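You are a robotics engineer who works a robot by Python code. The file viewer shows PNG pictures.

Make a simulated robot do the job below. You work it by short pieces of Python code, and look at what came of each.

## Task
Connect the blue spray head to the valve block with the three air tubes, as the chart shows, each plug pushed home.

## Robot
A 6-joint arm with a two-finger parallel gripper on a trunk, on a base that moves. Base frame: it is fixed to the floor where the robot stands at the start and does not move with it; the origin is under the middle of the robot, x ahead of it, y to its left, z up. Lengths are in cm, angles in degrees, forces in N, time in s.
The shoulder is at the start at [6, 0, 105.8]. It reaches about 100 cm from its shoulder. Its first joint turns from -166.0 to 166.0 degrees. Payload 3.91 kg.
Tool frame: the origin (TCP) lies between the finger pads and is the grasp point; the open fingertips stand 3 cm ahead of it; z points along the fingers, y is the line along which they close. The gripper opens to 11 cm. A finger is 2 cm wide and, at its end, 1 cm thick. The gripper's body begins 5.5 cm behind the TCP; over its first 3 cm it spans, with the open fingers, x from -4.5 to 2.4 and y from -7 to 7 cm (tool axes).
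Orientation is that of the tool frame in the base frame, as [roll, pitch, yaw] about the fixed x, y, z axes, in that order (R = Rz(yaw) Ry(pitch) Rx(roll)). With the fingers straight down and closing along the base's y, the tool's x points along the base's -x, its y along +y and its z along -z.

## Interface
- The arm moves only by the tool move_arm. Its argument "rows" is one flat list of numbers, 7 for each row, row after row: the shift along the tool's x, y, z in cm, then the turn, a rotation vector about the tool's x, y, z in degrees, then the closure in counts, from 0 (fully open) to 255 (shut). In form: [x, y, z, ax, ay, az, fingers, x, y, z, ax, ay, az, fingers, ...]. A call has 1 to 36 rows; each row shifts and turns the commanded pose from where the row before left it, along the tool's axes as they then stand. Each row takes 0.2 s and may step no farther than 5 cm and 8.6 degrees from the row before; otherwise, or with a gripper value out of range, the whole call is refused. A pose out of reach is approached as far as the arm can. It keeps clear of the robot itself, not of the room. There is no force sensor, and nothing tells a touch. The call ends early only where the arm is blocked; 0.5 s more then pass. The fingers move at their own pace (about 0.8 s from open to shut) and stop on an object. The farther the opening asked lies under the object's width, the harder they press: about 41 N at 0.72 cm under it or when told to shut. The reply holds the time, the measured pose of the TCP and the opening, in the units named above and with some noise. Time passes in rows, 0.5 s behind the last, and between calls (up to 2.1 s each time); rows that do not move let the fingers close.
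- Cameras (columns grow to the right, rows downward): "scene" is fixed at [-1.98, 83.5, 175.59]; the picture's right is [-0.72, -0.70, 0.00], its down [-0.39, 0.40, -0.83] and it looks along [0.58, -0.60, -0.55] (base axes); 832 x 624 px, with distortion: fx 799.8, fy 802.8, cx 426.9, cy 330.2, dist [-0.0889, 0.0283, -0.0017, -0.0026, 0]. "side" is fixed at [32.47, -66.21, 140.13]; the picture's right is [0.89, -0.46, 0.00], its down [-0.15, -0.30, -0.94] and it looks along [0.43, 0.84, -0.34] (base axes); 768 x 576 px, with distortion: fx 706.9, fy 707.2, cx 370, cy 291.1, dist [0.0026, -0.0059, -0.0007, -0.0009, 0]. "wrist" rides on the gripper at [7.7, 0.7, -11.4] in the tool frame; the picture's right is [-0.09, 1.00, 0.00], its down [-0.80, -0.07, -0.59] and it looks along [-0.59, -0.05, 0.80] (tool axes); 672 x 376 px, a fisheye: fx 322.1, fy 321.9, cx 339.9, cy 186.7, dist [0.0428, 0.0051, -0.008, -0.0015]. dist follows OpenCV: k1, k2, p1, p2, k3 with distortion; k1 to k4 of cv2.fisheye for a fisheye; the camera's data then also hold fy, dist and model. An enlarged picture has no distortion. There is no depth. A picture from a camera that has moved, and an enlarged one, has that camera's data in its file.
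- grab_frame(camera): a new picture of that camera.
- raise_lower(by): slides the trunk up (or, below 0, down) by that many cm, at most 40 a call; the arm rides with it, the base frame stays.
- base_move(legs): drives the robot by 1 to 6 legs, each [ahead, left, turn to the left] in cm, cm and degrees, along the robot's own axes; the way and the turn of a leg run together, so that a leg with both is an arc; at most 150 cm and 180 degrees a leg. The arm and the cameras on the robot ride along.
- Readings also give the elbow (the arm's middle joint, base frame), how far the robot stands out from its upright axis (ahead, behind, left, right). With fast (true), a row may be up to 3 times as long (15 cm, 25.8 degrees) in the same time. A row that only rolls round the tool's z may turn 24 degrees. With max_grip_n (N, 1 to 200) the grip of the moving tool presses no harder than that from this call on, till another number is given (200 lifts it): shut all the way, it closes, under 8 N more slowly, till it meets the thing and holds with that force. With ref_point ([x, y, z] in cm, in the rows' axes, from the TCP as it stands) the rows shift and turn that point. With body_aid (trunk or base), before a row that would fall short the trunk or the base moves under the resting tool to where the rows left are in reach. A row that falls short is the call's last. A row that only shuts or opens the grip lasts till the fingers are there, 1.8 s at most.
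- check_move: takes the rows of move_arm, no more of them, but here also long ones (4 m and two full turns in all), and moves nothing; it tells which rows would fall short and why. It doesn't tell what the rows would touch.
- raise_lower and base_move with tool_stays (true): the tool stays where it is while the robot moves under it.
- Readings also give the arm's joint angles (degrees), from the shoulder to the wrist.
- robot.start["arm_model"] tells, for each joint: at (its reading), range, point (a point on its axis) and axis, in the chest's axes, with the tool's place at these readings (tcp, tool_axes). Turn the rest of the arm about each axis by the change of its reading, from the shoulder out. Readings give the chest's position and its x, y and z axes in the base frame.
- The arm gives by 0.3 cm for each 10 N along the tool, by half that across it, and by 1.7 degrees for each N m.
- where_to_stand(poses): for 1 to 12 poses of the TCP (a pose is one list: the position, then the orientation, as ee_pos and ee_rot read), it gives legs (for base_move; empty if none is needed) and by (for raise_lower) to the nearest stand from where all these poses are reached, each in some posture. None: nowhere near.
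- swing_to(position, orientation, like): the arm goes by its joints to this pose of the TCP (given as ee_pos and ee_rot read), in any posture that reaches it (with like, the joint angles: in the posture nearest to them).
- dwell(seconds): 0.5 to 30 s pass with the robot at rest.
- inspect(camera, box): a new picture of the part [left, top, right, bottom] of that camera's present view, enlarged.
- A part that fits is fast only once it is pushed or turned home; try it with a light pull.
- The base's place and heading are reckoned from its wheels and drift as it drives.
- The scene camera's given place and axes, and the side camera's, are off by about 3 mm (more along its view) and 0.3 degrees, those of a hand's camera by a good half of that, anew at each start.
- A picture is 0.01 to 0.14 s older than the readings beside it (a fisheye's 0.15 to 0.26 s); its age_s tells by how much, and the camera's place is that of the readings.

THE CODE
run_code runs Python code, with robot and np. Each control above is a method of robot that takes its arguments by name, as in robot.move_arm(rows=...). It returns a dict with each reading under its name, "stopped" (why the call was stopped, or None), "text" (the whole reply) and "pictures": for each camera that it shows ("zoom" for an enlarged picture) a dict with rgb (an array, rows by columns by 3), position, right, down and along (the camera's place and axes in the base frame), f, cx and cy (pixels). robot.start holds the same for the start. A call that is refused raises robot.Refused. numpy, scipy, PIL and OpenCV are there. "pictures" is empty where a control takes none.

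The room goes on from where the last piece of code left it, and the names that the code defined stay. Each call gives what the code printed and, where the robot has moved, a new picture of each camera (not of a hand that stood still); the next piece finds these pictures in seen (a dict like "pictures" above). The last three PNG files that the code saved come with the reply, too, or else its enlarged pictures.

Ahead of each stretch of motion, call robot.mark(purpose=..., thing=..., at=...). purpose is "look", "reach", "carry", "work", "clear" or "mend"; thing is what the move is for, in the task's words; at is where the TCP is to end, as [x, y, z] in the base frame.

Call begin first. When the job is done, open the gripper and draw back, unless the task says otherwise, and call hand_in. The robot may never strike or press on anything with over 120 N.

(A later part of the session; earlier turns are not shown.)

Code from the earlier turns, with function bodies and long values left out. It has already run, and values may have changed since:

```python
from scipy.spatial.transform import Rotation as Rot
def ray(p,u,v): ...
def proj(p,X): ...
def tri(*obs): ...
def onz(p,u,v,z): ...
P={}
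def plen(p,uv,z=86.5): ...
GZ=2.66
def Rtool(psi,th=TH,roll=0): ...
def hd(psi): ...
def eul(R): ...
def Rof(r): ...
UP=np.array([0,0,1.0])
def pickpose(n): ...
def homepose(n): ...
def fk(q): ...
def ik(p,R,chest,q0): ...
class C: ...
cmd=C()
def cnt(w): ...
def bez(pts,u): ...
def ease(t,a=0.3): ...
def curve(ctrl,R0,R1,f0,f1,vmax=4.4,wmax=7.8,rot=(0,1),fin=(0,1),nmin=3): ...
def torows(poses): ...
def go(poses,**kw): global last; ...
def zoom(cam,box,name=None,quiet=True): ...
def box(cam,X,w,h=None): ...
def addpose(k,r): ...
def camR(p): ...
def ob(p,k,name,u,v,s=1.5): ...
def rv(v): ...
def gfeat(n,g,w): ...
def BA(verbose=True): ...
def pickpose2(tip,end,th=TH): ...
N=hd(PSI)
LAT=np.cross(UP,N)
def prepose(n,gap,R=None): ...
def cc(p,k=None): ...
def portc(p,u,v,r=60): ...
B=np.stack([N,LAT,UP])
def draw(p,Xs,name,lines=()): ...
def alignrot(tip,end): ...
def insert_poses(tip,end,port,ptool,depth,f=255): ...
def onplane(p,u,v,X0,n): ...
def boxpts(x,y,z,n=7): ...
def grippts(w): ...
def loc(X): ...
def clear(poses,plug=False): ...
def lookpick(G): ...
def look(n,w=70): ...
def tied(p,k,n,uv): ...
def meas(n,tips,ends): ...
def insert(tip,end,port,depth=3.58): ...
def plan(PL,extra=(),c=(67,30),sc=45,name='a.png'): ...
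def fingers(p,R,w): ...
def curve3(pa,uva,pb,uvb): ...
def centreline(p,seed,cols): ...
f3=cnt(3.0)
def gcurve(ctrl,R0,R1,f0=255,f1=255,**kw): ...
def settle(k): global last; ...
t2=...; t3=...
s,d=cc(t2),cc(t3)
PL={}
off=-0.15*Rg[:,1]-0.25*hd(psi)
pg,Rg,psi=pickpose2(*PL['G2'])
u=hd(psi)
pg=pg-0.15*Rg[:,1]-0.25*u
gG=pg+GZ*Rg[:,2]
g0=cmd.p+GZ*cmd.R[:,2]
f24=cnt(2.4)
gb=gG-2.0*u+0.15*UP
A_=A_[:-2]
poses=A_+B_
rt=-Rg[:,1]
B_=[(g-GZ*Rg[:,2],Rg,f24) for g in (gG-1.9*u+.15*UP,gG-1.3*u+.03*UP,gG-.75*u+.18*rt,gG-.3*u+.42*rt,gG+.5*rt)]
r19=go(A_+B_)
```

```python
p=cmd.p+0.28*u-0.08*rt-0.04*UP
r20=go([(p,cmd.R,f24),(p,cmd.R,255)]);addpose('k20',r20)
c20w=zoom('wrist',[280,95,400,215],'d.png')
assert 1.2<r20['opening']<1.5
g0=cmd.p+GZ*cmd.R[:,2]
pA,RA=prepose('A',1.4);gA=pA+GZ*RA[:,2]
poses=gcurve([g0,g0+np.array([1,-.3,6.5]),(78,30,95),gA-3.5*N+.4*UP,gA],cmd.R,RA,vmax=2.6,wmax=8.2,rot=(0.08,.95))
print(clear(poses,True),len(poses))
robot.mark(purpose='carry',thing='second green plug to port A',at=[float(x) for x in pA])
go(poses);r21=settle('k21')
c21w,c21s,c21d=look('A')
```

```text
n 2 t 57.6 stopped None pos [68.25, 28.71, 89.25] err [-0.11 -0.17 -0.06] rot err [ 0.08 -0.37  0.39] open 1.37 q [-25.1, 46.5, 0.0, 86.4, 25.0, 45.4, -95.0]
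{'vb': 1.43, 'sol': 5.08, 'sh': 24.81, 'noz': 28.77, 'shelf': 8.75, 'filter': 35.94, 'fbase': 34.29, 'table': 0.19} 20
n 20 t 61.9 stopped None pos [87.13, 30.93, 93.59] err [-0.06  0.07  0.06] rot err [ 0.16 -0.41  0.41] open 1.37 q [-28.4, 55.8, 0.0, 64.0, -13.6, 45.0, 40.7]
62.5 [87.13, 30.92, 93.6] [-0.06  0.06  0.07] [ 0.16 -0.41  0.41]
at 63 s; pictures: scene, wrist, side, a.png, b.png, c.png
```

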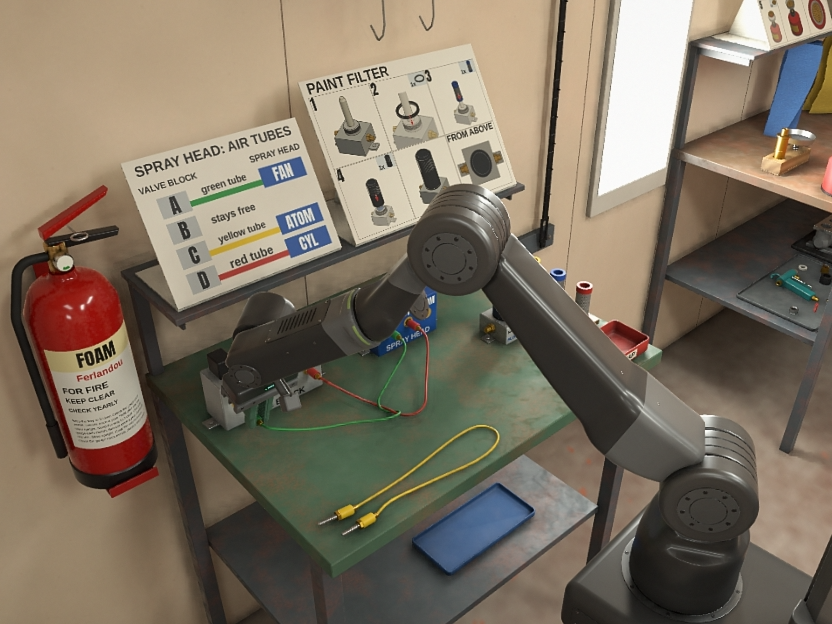

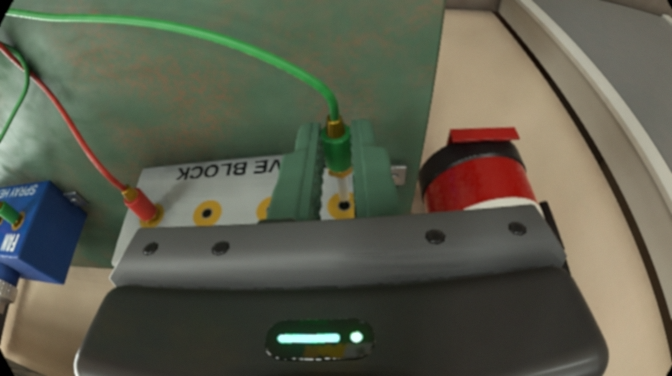

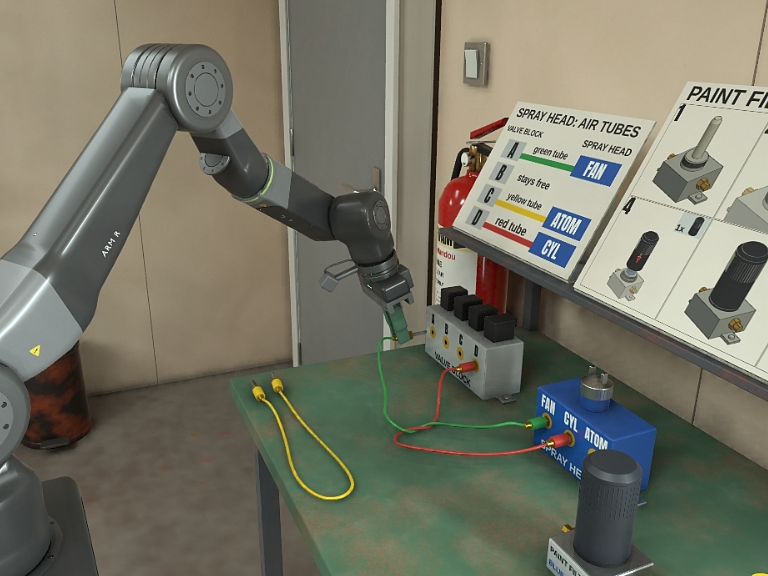

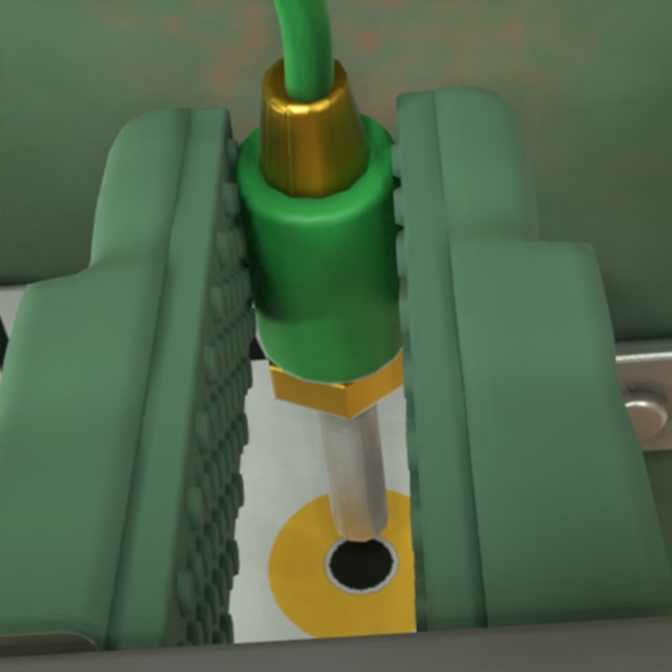

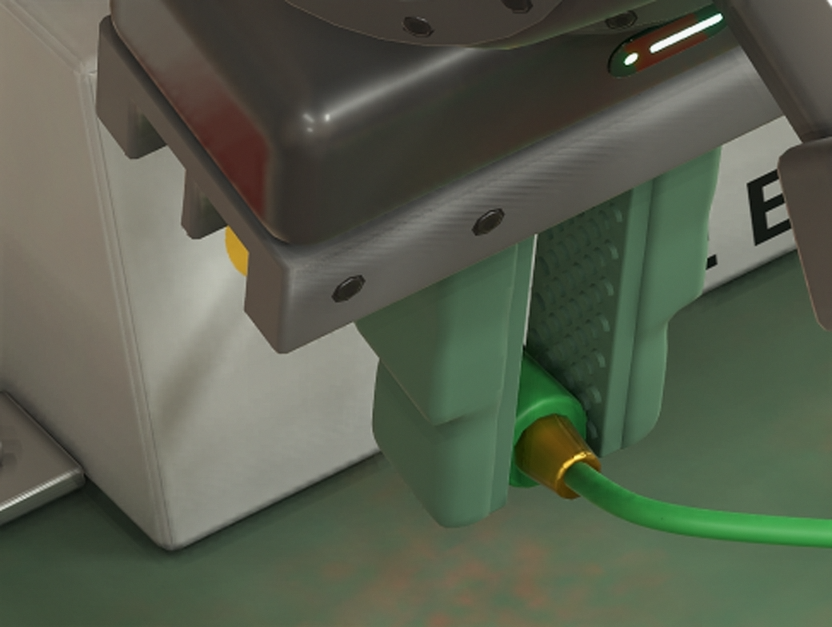

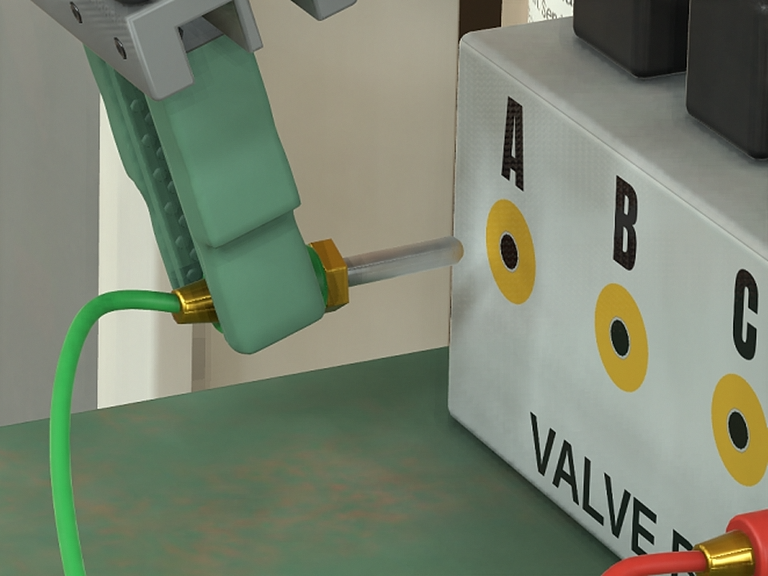

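```python
w=tied(c21w,'k21','A',(361,564));s=tied(c21s,'k21','A',None);d=tied(c21d,'k21','A',(509,251))
tip,end,port=meas('A',[(w,361,524),(d,459,249)],[(s,579,477),(d,178,306),(w,305,85)])
for q,nm in ((w,'a.png'),(d,'c.png')): draw(q,[tip,end,port],nm,[(port,port-8*N)])
```

```text
wrist port [360.79 563.55] shift [3.67 1.59]
side port [508.59 251.23] shift [-0.97  0.47]
tip-port [-1.15  0.07  0.21] [0.01 0.01] end-port [-7.66  0.01  0.04] [0.03 0.02 0.01] len 6.510771393657154
yaw 0.5478619176983597 pitch 1.4599981266124138
at 63 s; pictures: a.png, c.png
```

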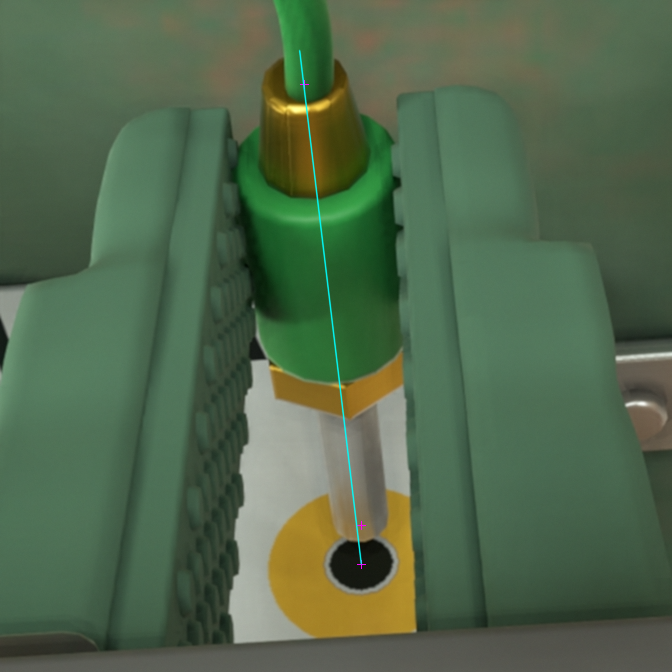

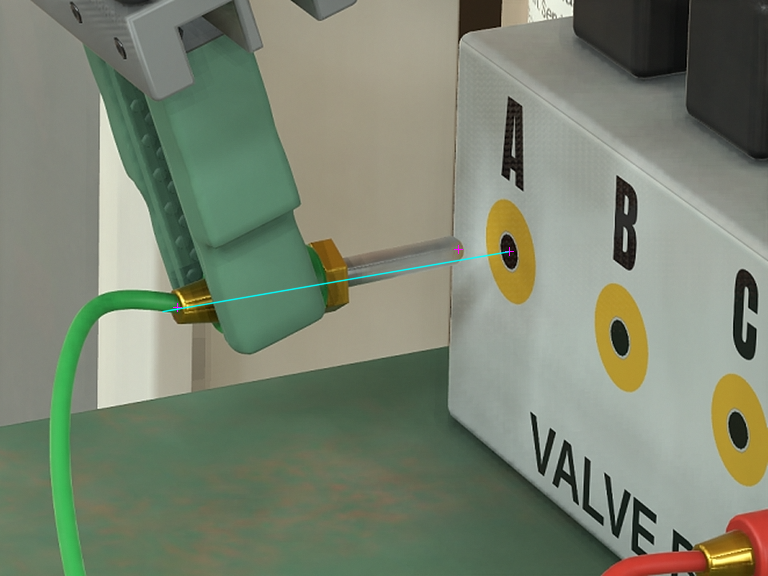

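```python
poses,pm,R1=insert(tip-0.015*LAT,end,port)
robot.mark(purpose='work',thing='second green plug into port A',at=[float(x) for x in pm+3*N])
r22=go(poses);addpose('k22',r22)
c22w,c22s,c22d=look('A')
```

```text
n 12 t 65.2 stopped None pos [91.38, 30.65, 93.55] err [-0.59  0.16  0.08] rot err [-0.26  0.36  0.38] open 1.37 q [-26.2, 61.3, 0.0, 51.6, -10.3, 53.5, 35.7]
at 65 s; pictures: scene, wrist, side, a.png, b.png, c.png
```

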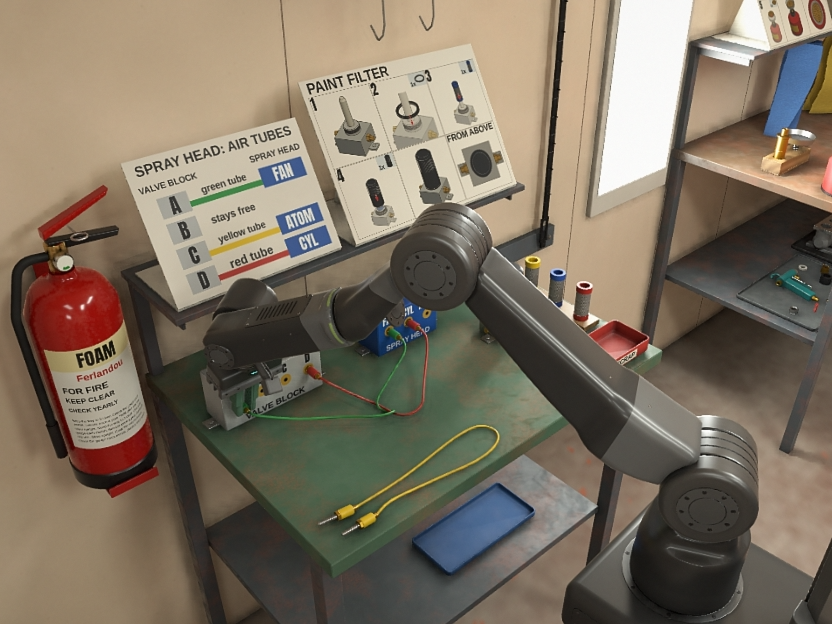

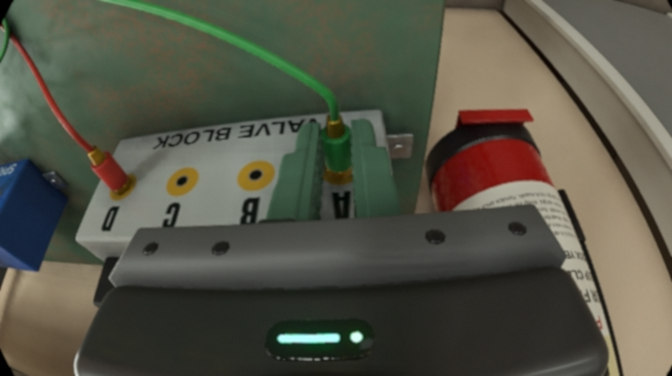

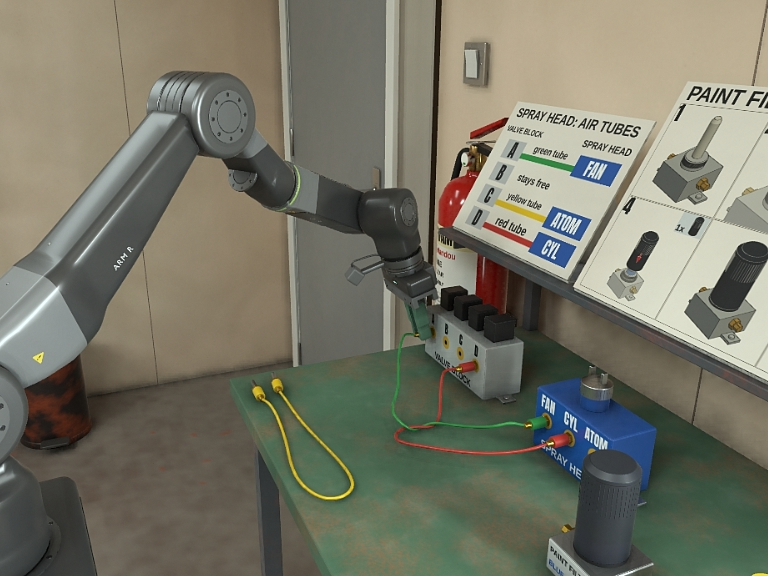

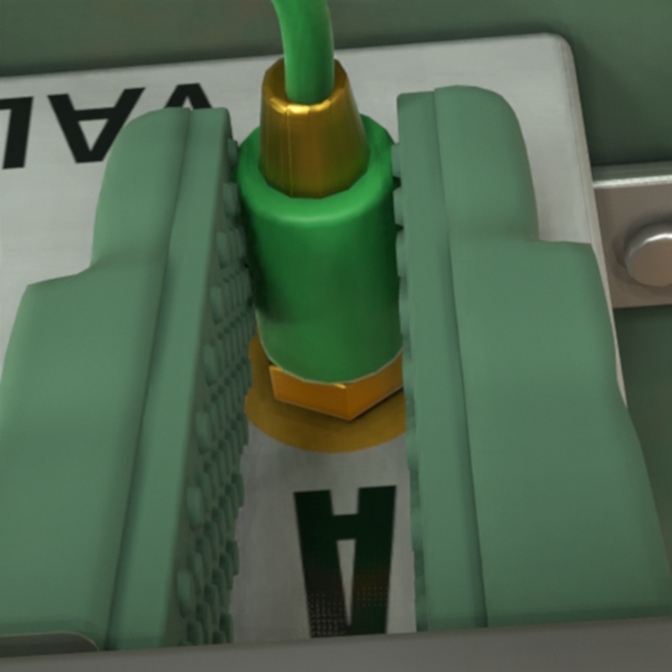

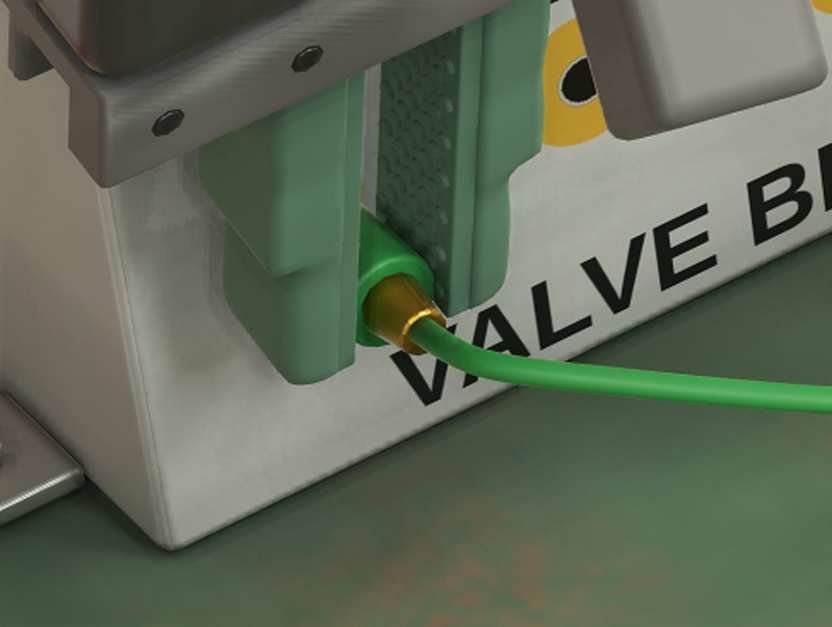

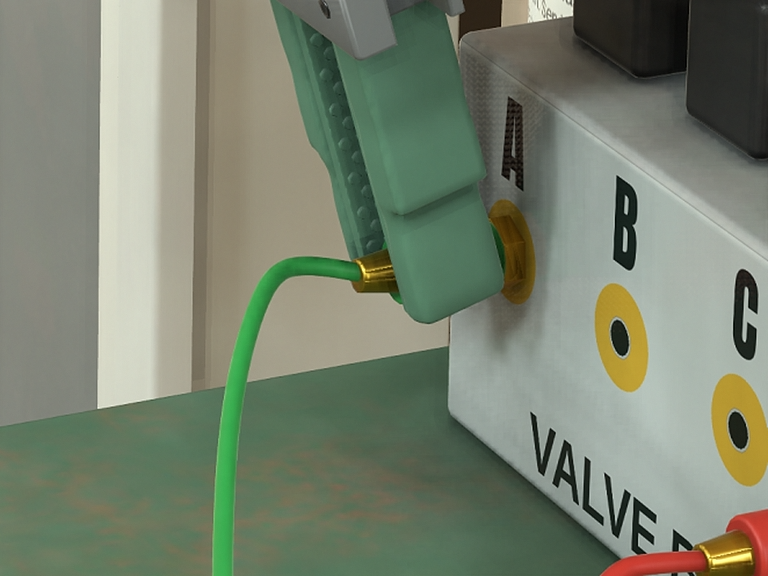

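```python
e22,e=tri((s,423,330),(d,357,275));print('A',B@(e22-P['A']),e)
if (B@(e22-P['A']))[0]>-3.66:
    robot.mark(purpose='work',thing='green plug in port A, light pull',at=[float(x) for x in pm+2.85*N])
    r23=go([(pm+3.2*N,R1,255),(pm+2.85*N,R1,255)]);addpose('k23',r23)
    u4=zoom('side',box('side',P['A']-2.5*N,91),'a.png')
    t2=zoom('scene',[300,475,390,545],'b.png')
    t3=zoom('side',[230,355,330,430],'c.png')
```

```text
A [-3.56 -0.    0.07] [0.01 0.01]
n 2 t 65.9 stopped None pos [91.35, 30.64, 93.51] err [0.11 0.1  0.04] rot err [-0.1  -0.15  0.34] open 1.37 q [-26.3, 60.7, 0.0, 52.9, -10.8, 52.3, 36.3]
at 66 s; pictures: scene, wrist, side, a.png, b.png, c.png
```

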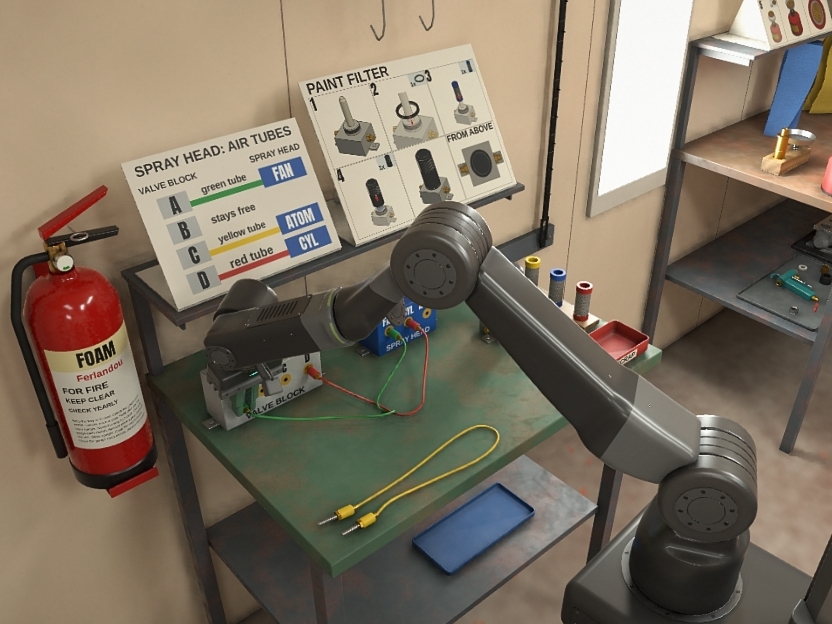

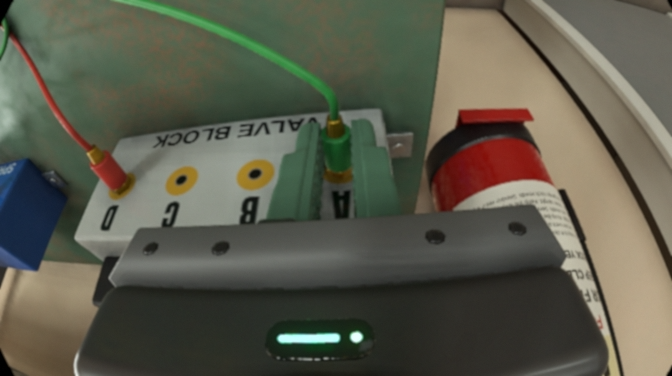

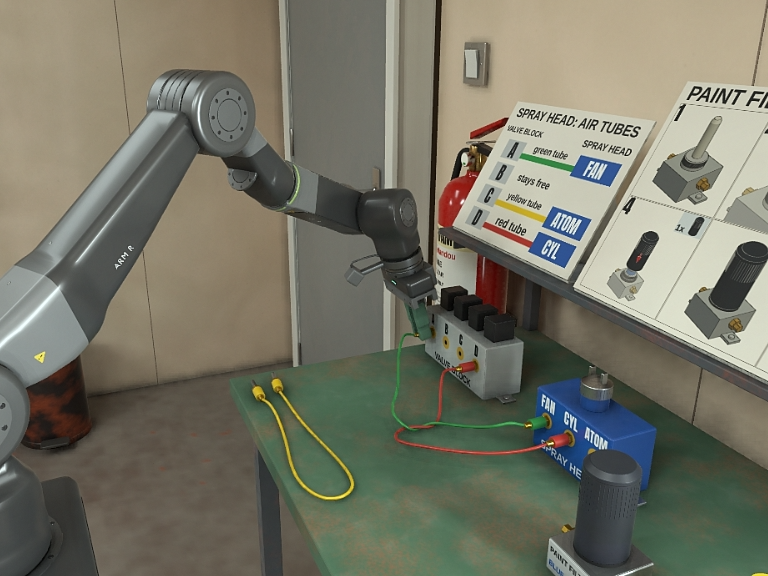

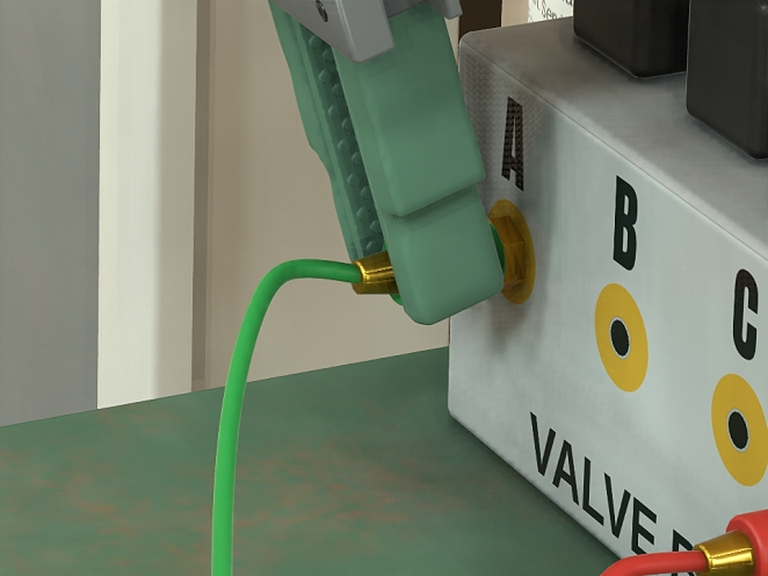

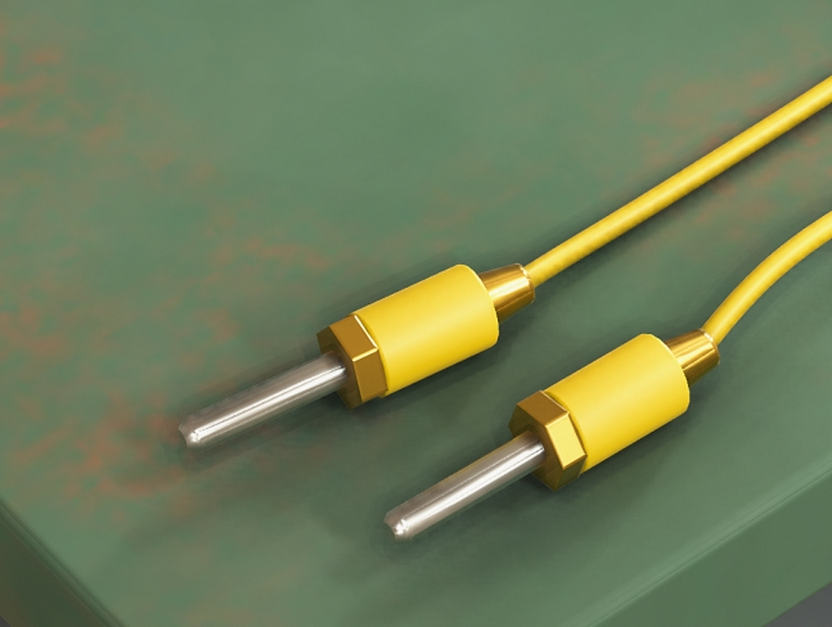

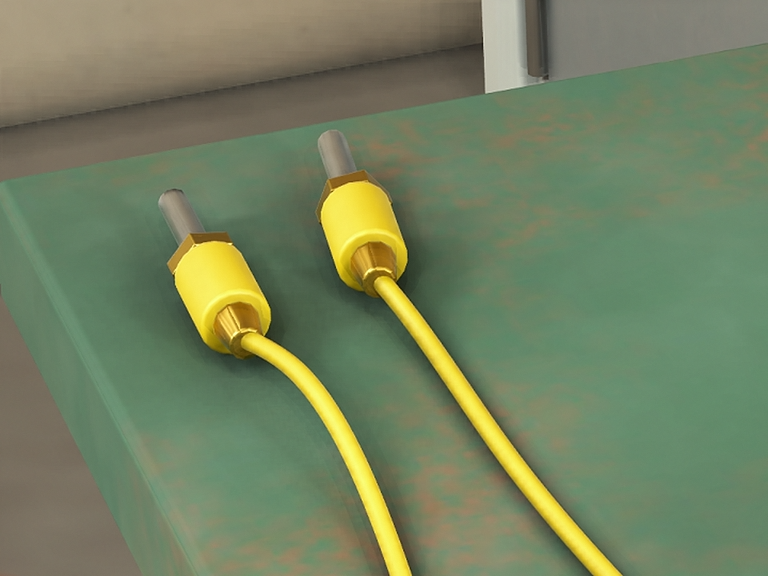

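```python
s,d=cc(t2),cc(t3)
PL={}
for n,(ts,td,es,ed) in dict(Y1=((191,433),(330,140),(527,279),(381,283)),Y2=((398,524),(171,198),(708,345),(247,342))).items():
    a,e=tri((s,*ts),(d,*td));b,e2=tri((s,*es),(d,*ed));PL[n]=(a,b);print(n,a,e,b,e2,np.linalg.norm(a-b),np.degrees(np.arctan2(*(a-b)[[1,0]])))
pg,Rg,psi=pickpose2(*PL['Y1']);u=hd(psi);gG=pg+GZ*Rg[:,2];f28=cnt(2.8)
pg=pg-0.1*Rg[:,1];gG=pg+GZ*Rg[:,2]
plan(PL,fingers(pg,Rg,2.8))
g0=cmd.p+GZ*cmd.R[:,2]
poses=gcurve([g0,g0-10*cmd.R[:,2],(78,29,98),gG-13*Rg[:,2],gG-5*Rg[:,2],gG],cmd.R,Rg,f3,f28,vmax=3.4,wmax=8.4,rot=(.13,.85),fin=(.3,.7))
print(len(poses),clear(poses))
for q in poses: print(q[0]+GZ*q[1][:,2],q[2],round(np.degrees(Rot.from_matrix(Rg.T@q[1]).magnitude()),1),Rg.T@(q[0]-pg))
```

```text
Y1 [66.27 35.69 86.95] [0.01 0.01] [65.06 29.35 86.76] [0. 0.] 6.450908037711777 79.22577379192661
Y2 [62.3  34.58 86.98] [0.01 0.01] [61.76 28.21 86.76] [0.01 0.01] 6.3934990843132 85.13282691534565
18 {'vb': 1.05, 'sol': 2.42, 'sh': 24.63, 'noz': 29.65, 'shelf': 4.62, 'filter': 38.64, 'fbase': 37.55, 'table': 0.14}
[91.95 30.49 91.09] 185 83.9 [ -6.11 -25.35  -2.52]
[91.72 30.5  91.72] 185 83.9 [ -6.28 -25.13  -3.13]
[91.16 30.5  92.91] 185 83.5 [ -6.54 -24.57  -4.3 ]
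[89.96 30.43 94.49] 185 80.2 [ -6.72 -23.41  -5.9 ]
[87.94 30.26 96.02] 185 73.6 [ -6.58 -21.47  -7.55]
[85.29 29.98 97.08] 185 65.3 [ -6.07 -18.96  -8.83]
[82.46 29.68 97.63] 186 57.0 [ -5.36 -16.29  -9.64]
[79.59 29.38 97.81] 187 48.7 [ -4.53 -13.59 -10.09]
[76.71 29.12 97.68] 188 40.4 [ -3.66 -10.88 -10.24]
[73.86 28.93 97.23] 188 32.1 [ -2.76  -8.21 -10.06]
[71.09 28.85 96.41] 189 23.8 [-1.88 -5.6  -9.47]
[68.54 28.95 95.05] 190 15.5 [-1.07 -3.18 -8.31]
[66.58 29.34 93.02] 190 7.5 [-0.43 -1.29 -6.38]
[65.65 29.94 90.74] 190 2.0 [-0.11 -0.35 -4.08]
[65.44 30.5  88.86] 190 0.1 [-0.02 -0.06 -2.14]
[65.46 30.9  87.61] 190 0.0 [-0.   -0.   -0.83]
[65.49 31.1  86.98] 190 0.0 [-0.   -0.   -0.17]
[65.5  31.15 86.82] 190 0.0 [0. 0. 0.]
at 66 s; pictures: a.png
```

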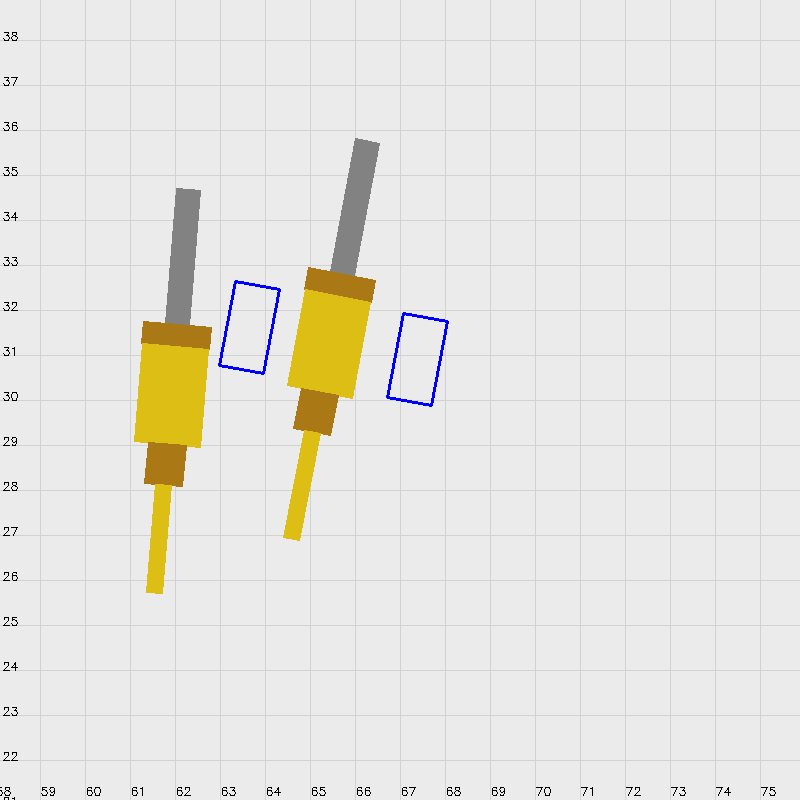

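```python
f25=cnt(2.5)
pg=pg-0.03*Rg[:,1];gG=pg+GZ*Rg[:,2]
poses=gcurve([g0,g0-10*cmd.R[:,2],(78,29,98),gG-13*Rg[:,2],gG-5*Rg[:,2],gG],cmd.R,Rg,f3,f25,vmax=3.4,wmax=8.4,rot=(.13,.85),fin=(.3,.7))
robot.mark(purpose='clear',thing='green plug in port A',at=[float(x) for x in cmd.p])
go([(cmd.p,cmd.R,f3)])
robot.mark(purpose='reach',thing='yellow tube plug',at=[float(x) for x in pg])
r24=go(poses);addpose('k24',r24)
c24w,c24s,c24d=lookpick(gG)
```

```text
n 1 t 66.7 stopped None pos [91.15, 30.61, 93.69] err [-0.09  0.07  0.22] rot err [-0.1  -0.15  0.54] open 3.06 q [-26.3, 60.6, 0.0, 53.0, -10.8, 52.3, 36.2]
n 18 t 70.5 stopped None pos [65.42, 30.25, 89.39] err [ 0.04 -0.08  0.04] rot err [-0.02 -0.09  0.34] open 2.59 q [-29.7, 42.9, 0.0, 94.3, 25.3, 33.4, -69.9]
at 70 s; pictures: scene, wrist, side, a.png, b.png, c.png
```

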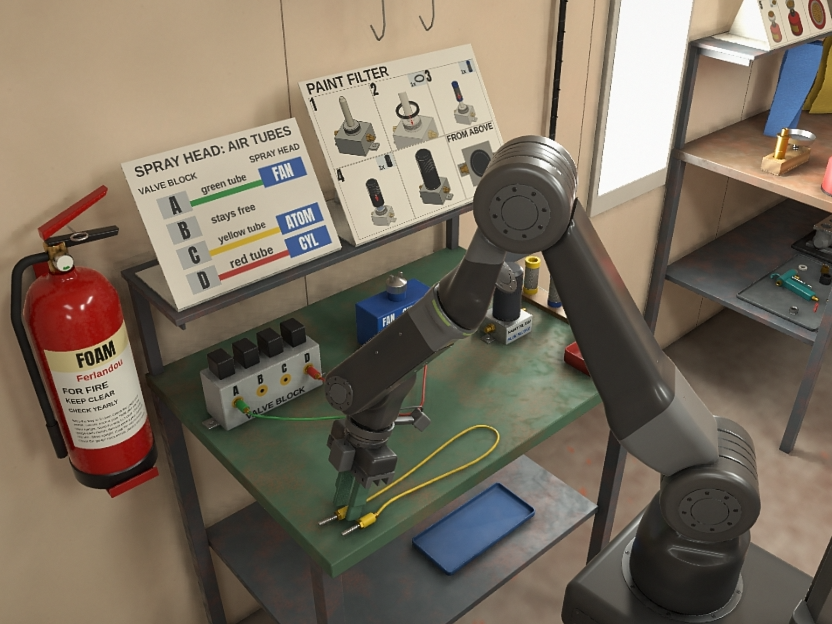

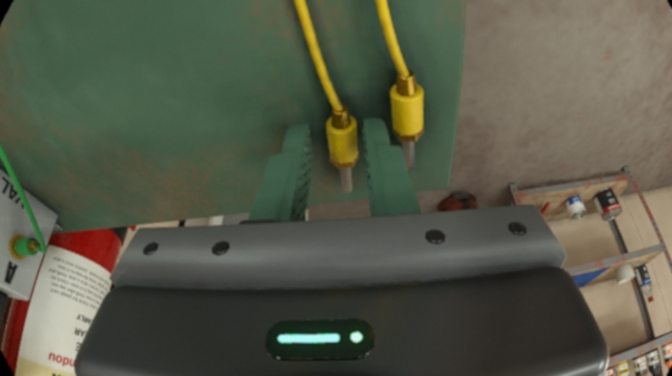

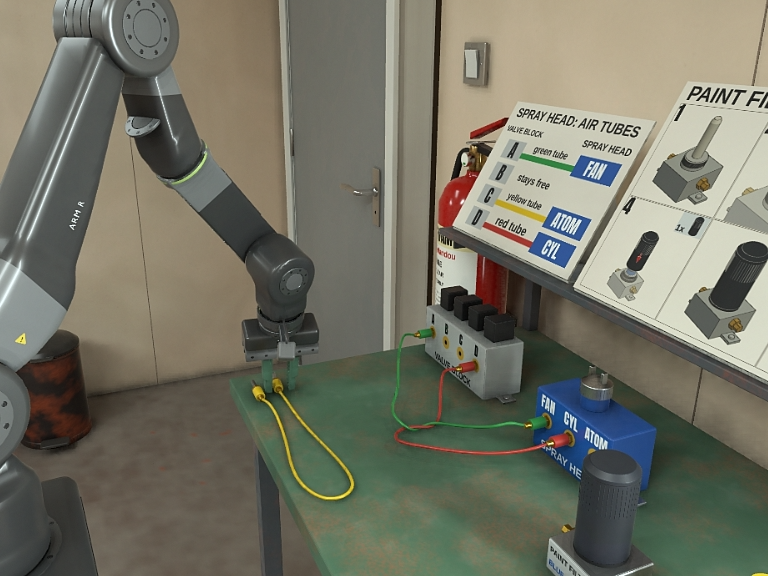

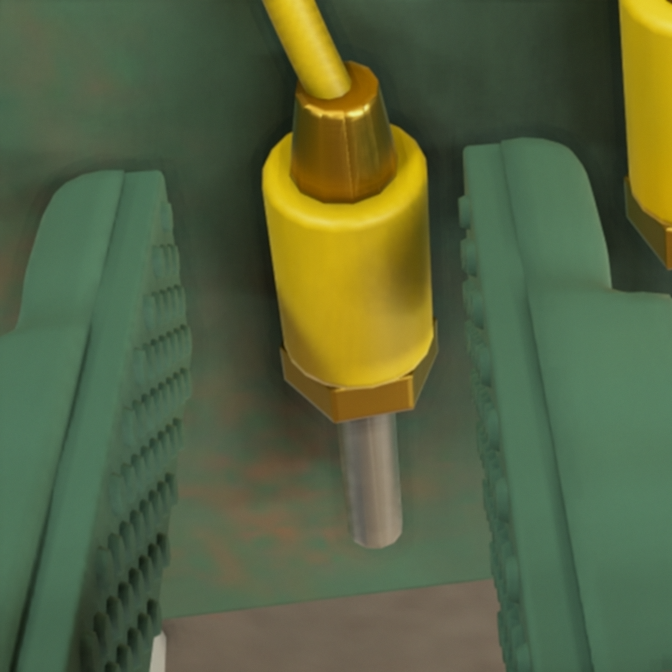

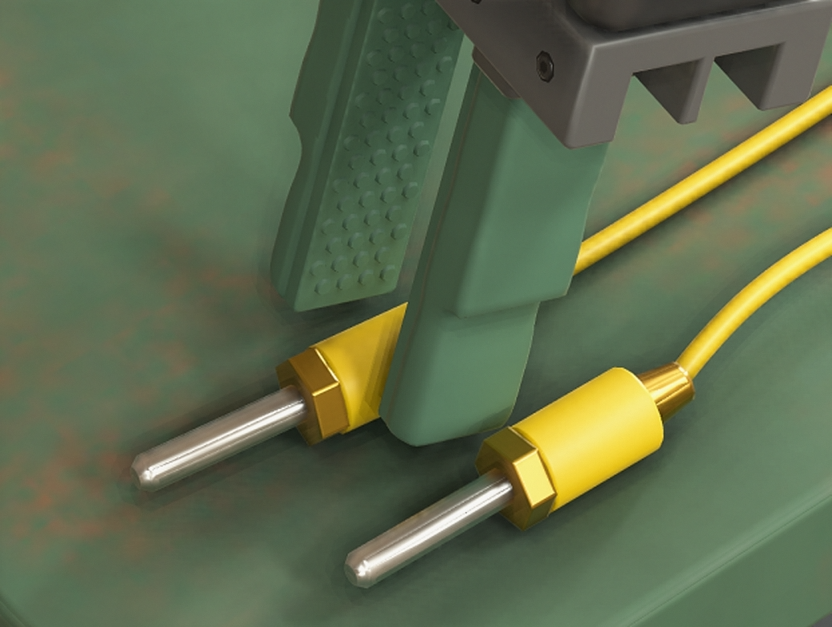

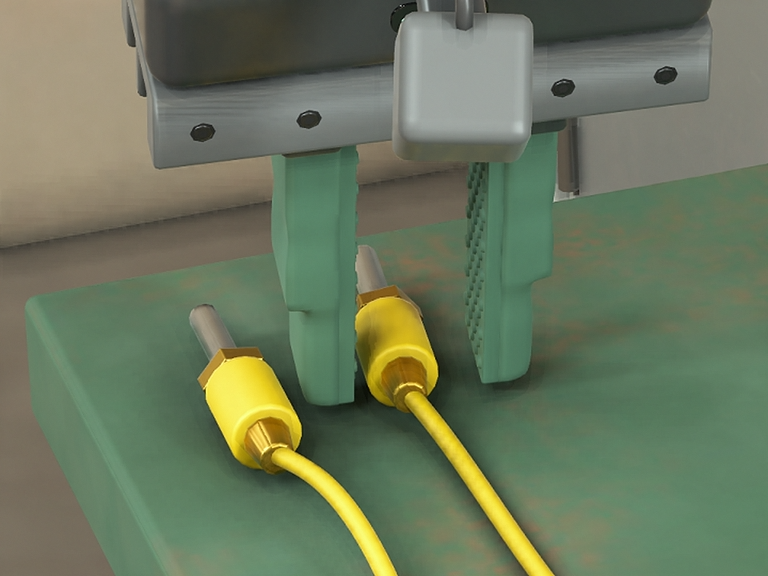

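```python
r25=go([(cmd.p,cmd.R,255)]);addpose('k25',r25)
assert 1.2<r25['opening']<1.5
g0=cmd.p+GZ*cmd.R[:,2]
pT,RT=prepose('ATOM',1.2);gT=pT+GZ*RT[:,2]
poses=gcurve([g0,g0+np.array([.5,.3,8]),(80,28,102),(86,17,105),(85.5,5,104.5)],cmd.R,Rtool(10),vmax=3.2,rot=(0.05,1))
print(clear(poses,True),len(poses))
print([round(float(np.linalg.norm(q[0]+q[1]@np.array([1.8,0,2.07])-np.array([63,1,86.2]))),1) for q in poses])
robot.mark(purpose='carry',thing='yellow tube plug to ATOM',at=[float(x) for x in pT])
r26=go(poses)
```

```text
n 1 t 71.2 stopped None pos [65.37, 30.23, 89.37] err [-0.01 -0.1   0.02] rot err [-0.1   0.02  0.37] open 1.36 q [-29.7, 42.9, 0.0, 94.4, 25.2, 33.4, -69.8]
{'vb': 10.01, 'sol': 7.84, 'sh': 11.12, 'noz': 11.41, 'shelf': 5.48, 'filter': 22.19, 'fbase': 25.12, 'table': 0.3} 20
[28.4, 28.4, 28.5, 28.6, 28.8, 29.0, 29.1, 29.3, 29.5, 29.6, 29.7, 29.6, 29.5, 29.2, 28.9, 28.5, 28.2, 28.0, 27.9, 27.8]
n 20 t 75.5 stopped None pos [84.9, 4.78, 107.2] err [ 0.21 -0.08  0.17] rot err [ 0.07 -0.39  0.4 ] open 1.36 q [-3.1, 38.2, 0.0, 69.7, 2.8, 53.8, -8.4]
at 76 s; pictures: scene, wrist, side
```

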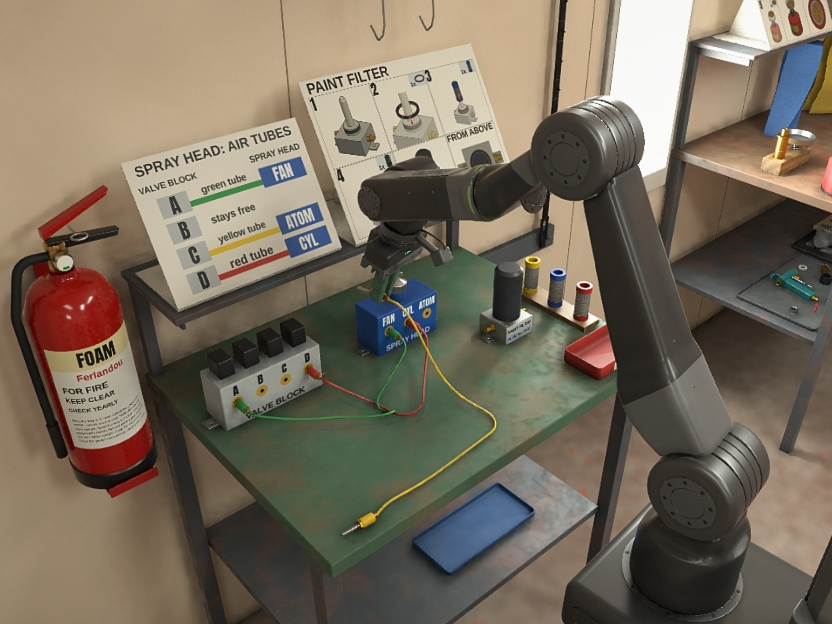

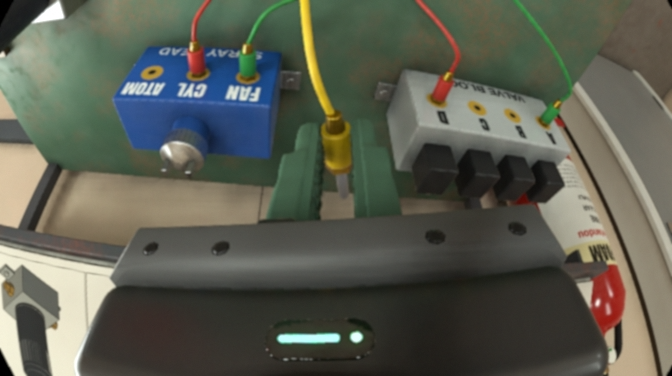

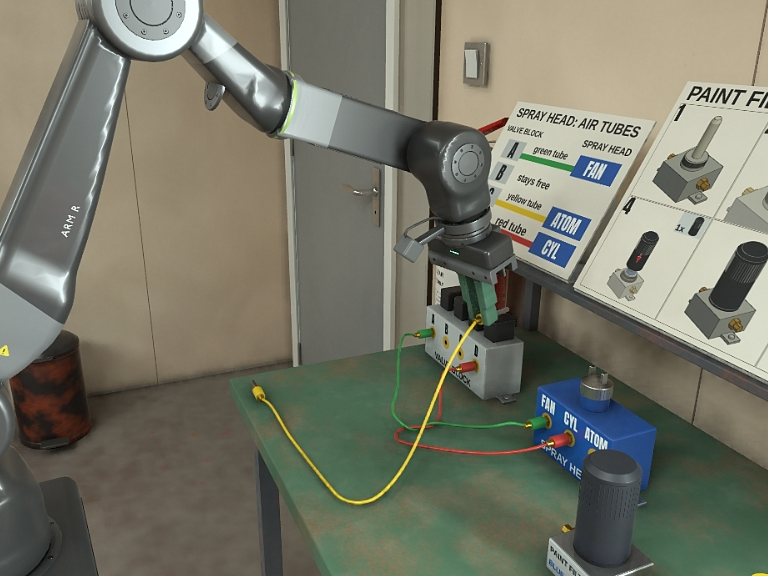

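```python
g0=cmd.p+GZ*cmd.R[:,2]
poses=gcurve([g0,(85.5,-6,104),gT-0.3*N+7*UP,gT-1.0*N+.5*UP,gT],cmd.R,RT,vmax=2.6,rot=(0,.6))
print(clear(poses,True),len(poses))
assert clear(poses,True)['filter']>2
go(poses);r27=settle('k27')
c27w,c27s,c27d=look('ATOM')
```

```text
{'vb': 12.48, 'sol': 11.2, 'sh': 1.26, 'noz': 3.08, 'shelf': 5.19, 'filter': 3.85, 'fbase': 4.95, 'table': 4.39} 13
n 13 t 78.9 stopped None pos [84.43, -11.51, 93.61] err [ 0.22 -0.09  0.01] rot err [ 0.27 -0.22  0.64] open 1.36 q [12.0, 50.6, 0.0, 71.4, 4.2, 40.0, -11.0]
79.4 [84.43, -11.51, 93.62] [ 0.22 -0.09  0.02] [ 0.27 -0.22  0.64]
at 79 s; pictures: scene, wrist, side, a.png, b.png, c.png
```

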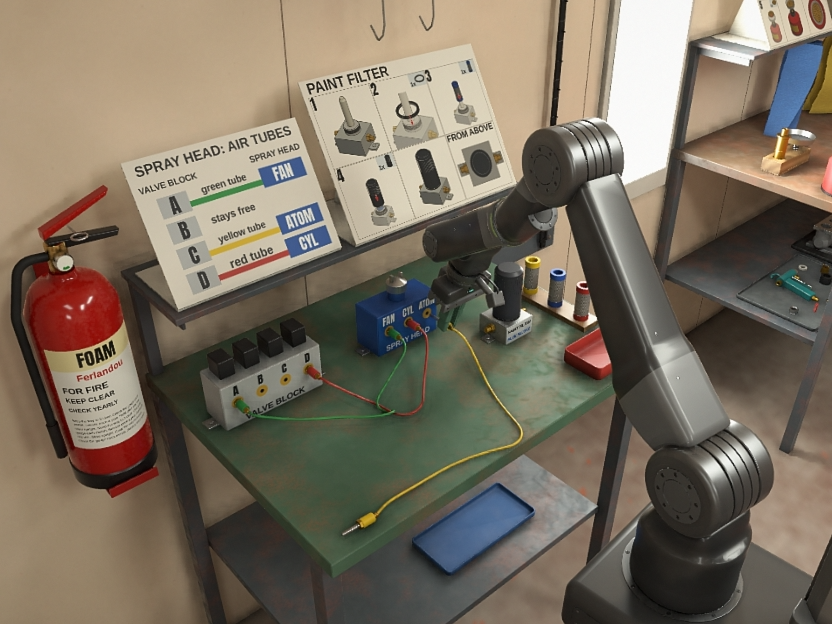

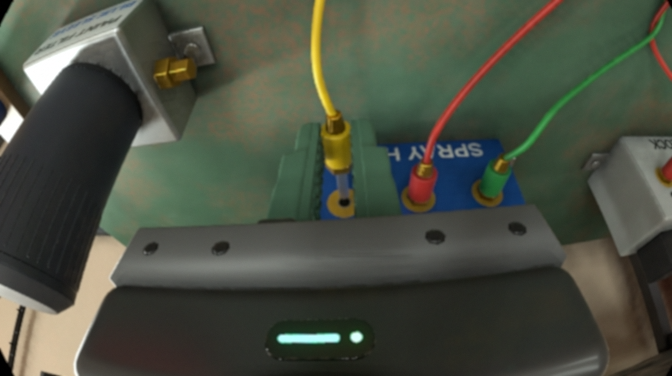

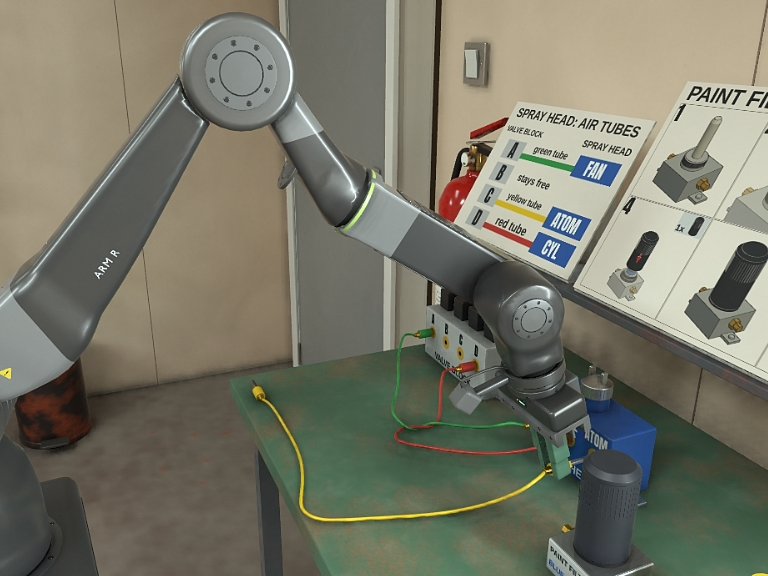

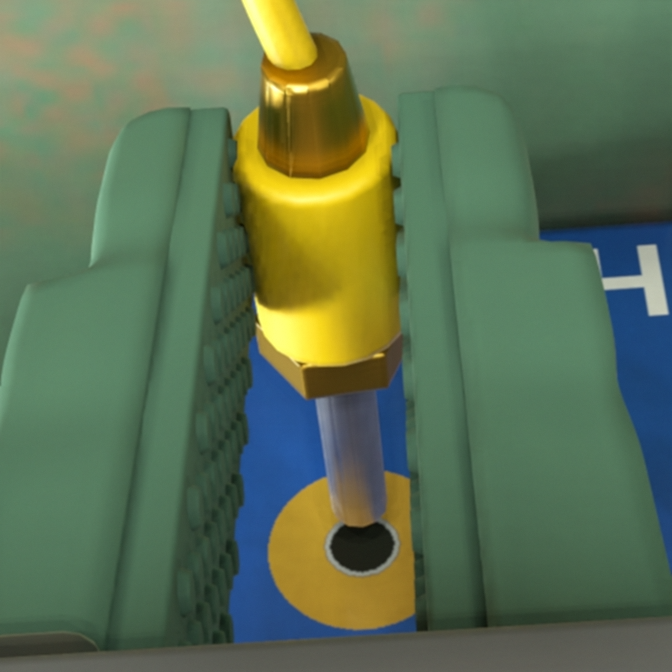

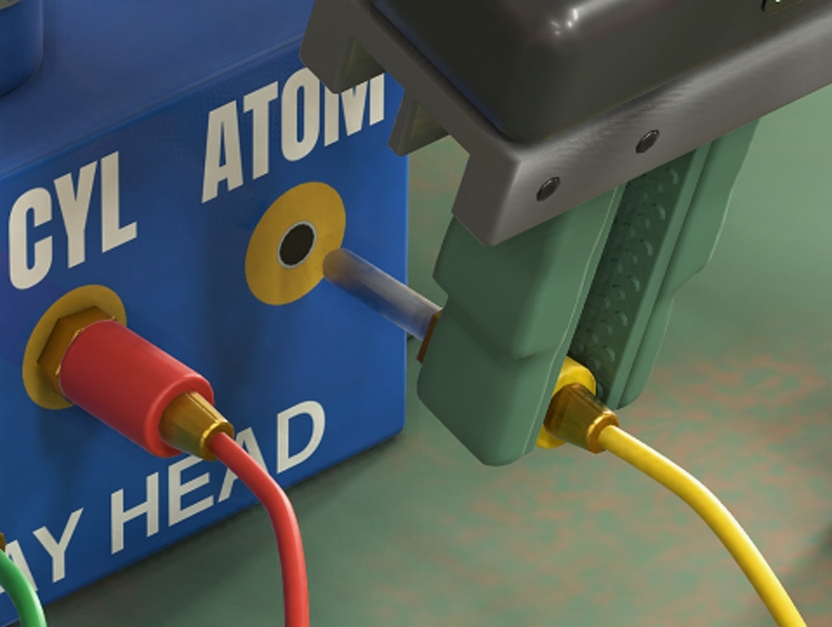

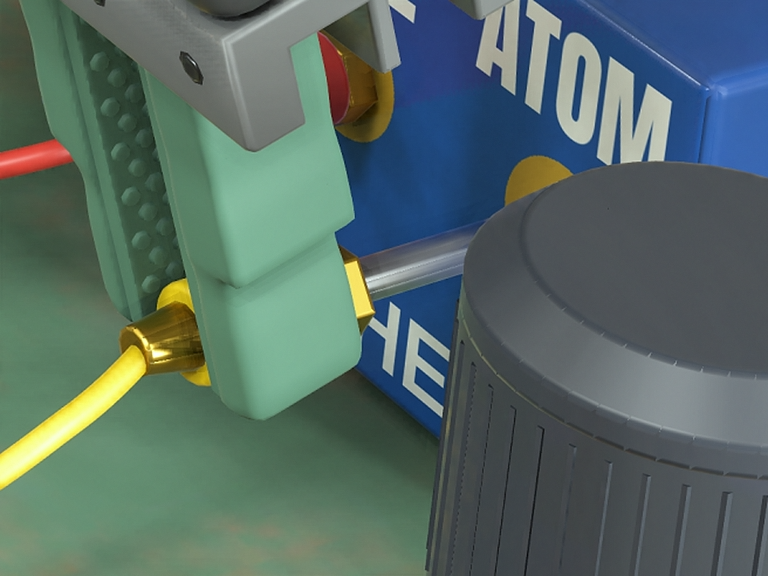

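```python
print(P['CYL']-4.79*LAT,onplane(cc(c27s),*portc(c27s,295,244),P['CYL'],N))
P['ATOM']=P['CYL']-4.79*LAT;P['ATOM'][2]=91.0
w=tied(c27w,'k27','ATOM',(362,548));s=tied(c27s,'k27','ATOM',(295,244));d=tied(c27d,'k27','ATOM',None)
# the pin hides the bore's upper rim in the hand camera: use the rim's sides and lower edge
w=cc(c27w,'k27');dd=np.array([362,546])-proj(w,P['ATOM'])[0];w['cx']+=dd[0];w['cy']+=dd[1]
tip,end,port=meas('ATOM',[(w,359,509),(s,332,263)],[(s,603,434),(d,134,351),(w,302,60)])
for q,nm in ((w,'a.png'),(s,'b.png'),(d,'c.png')): draw(q,[tip,end,port],nm,[(port,port-8*N),(tip,end)])
```

```text
[ 90.92 -11.96  91.01] [ 90.92 -11.97  90.99]
wrist port [361.99 546.2 ] shift [2.08 2.82]
scene port [296.31 244.29] shift [0.28 0.03]
tip-port [-0.91  0.02  0.08] [0.01 0.01] end-port [-7.41 -0.05 -0.07] [0.02 0.01 0.02] len 6.501672402855093
yaw 0.6320406064806005 pitch 1.3588720826752363
at 79 s; pictures: a.png, b.png, c.png
```

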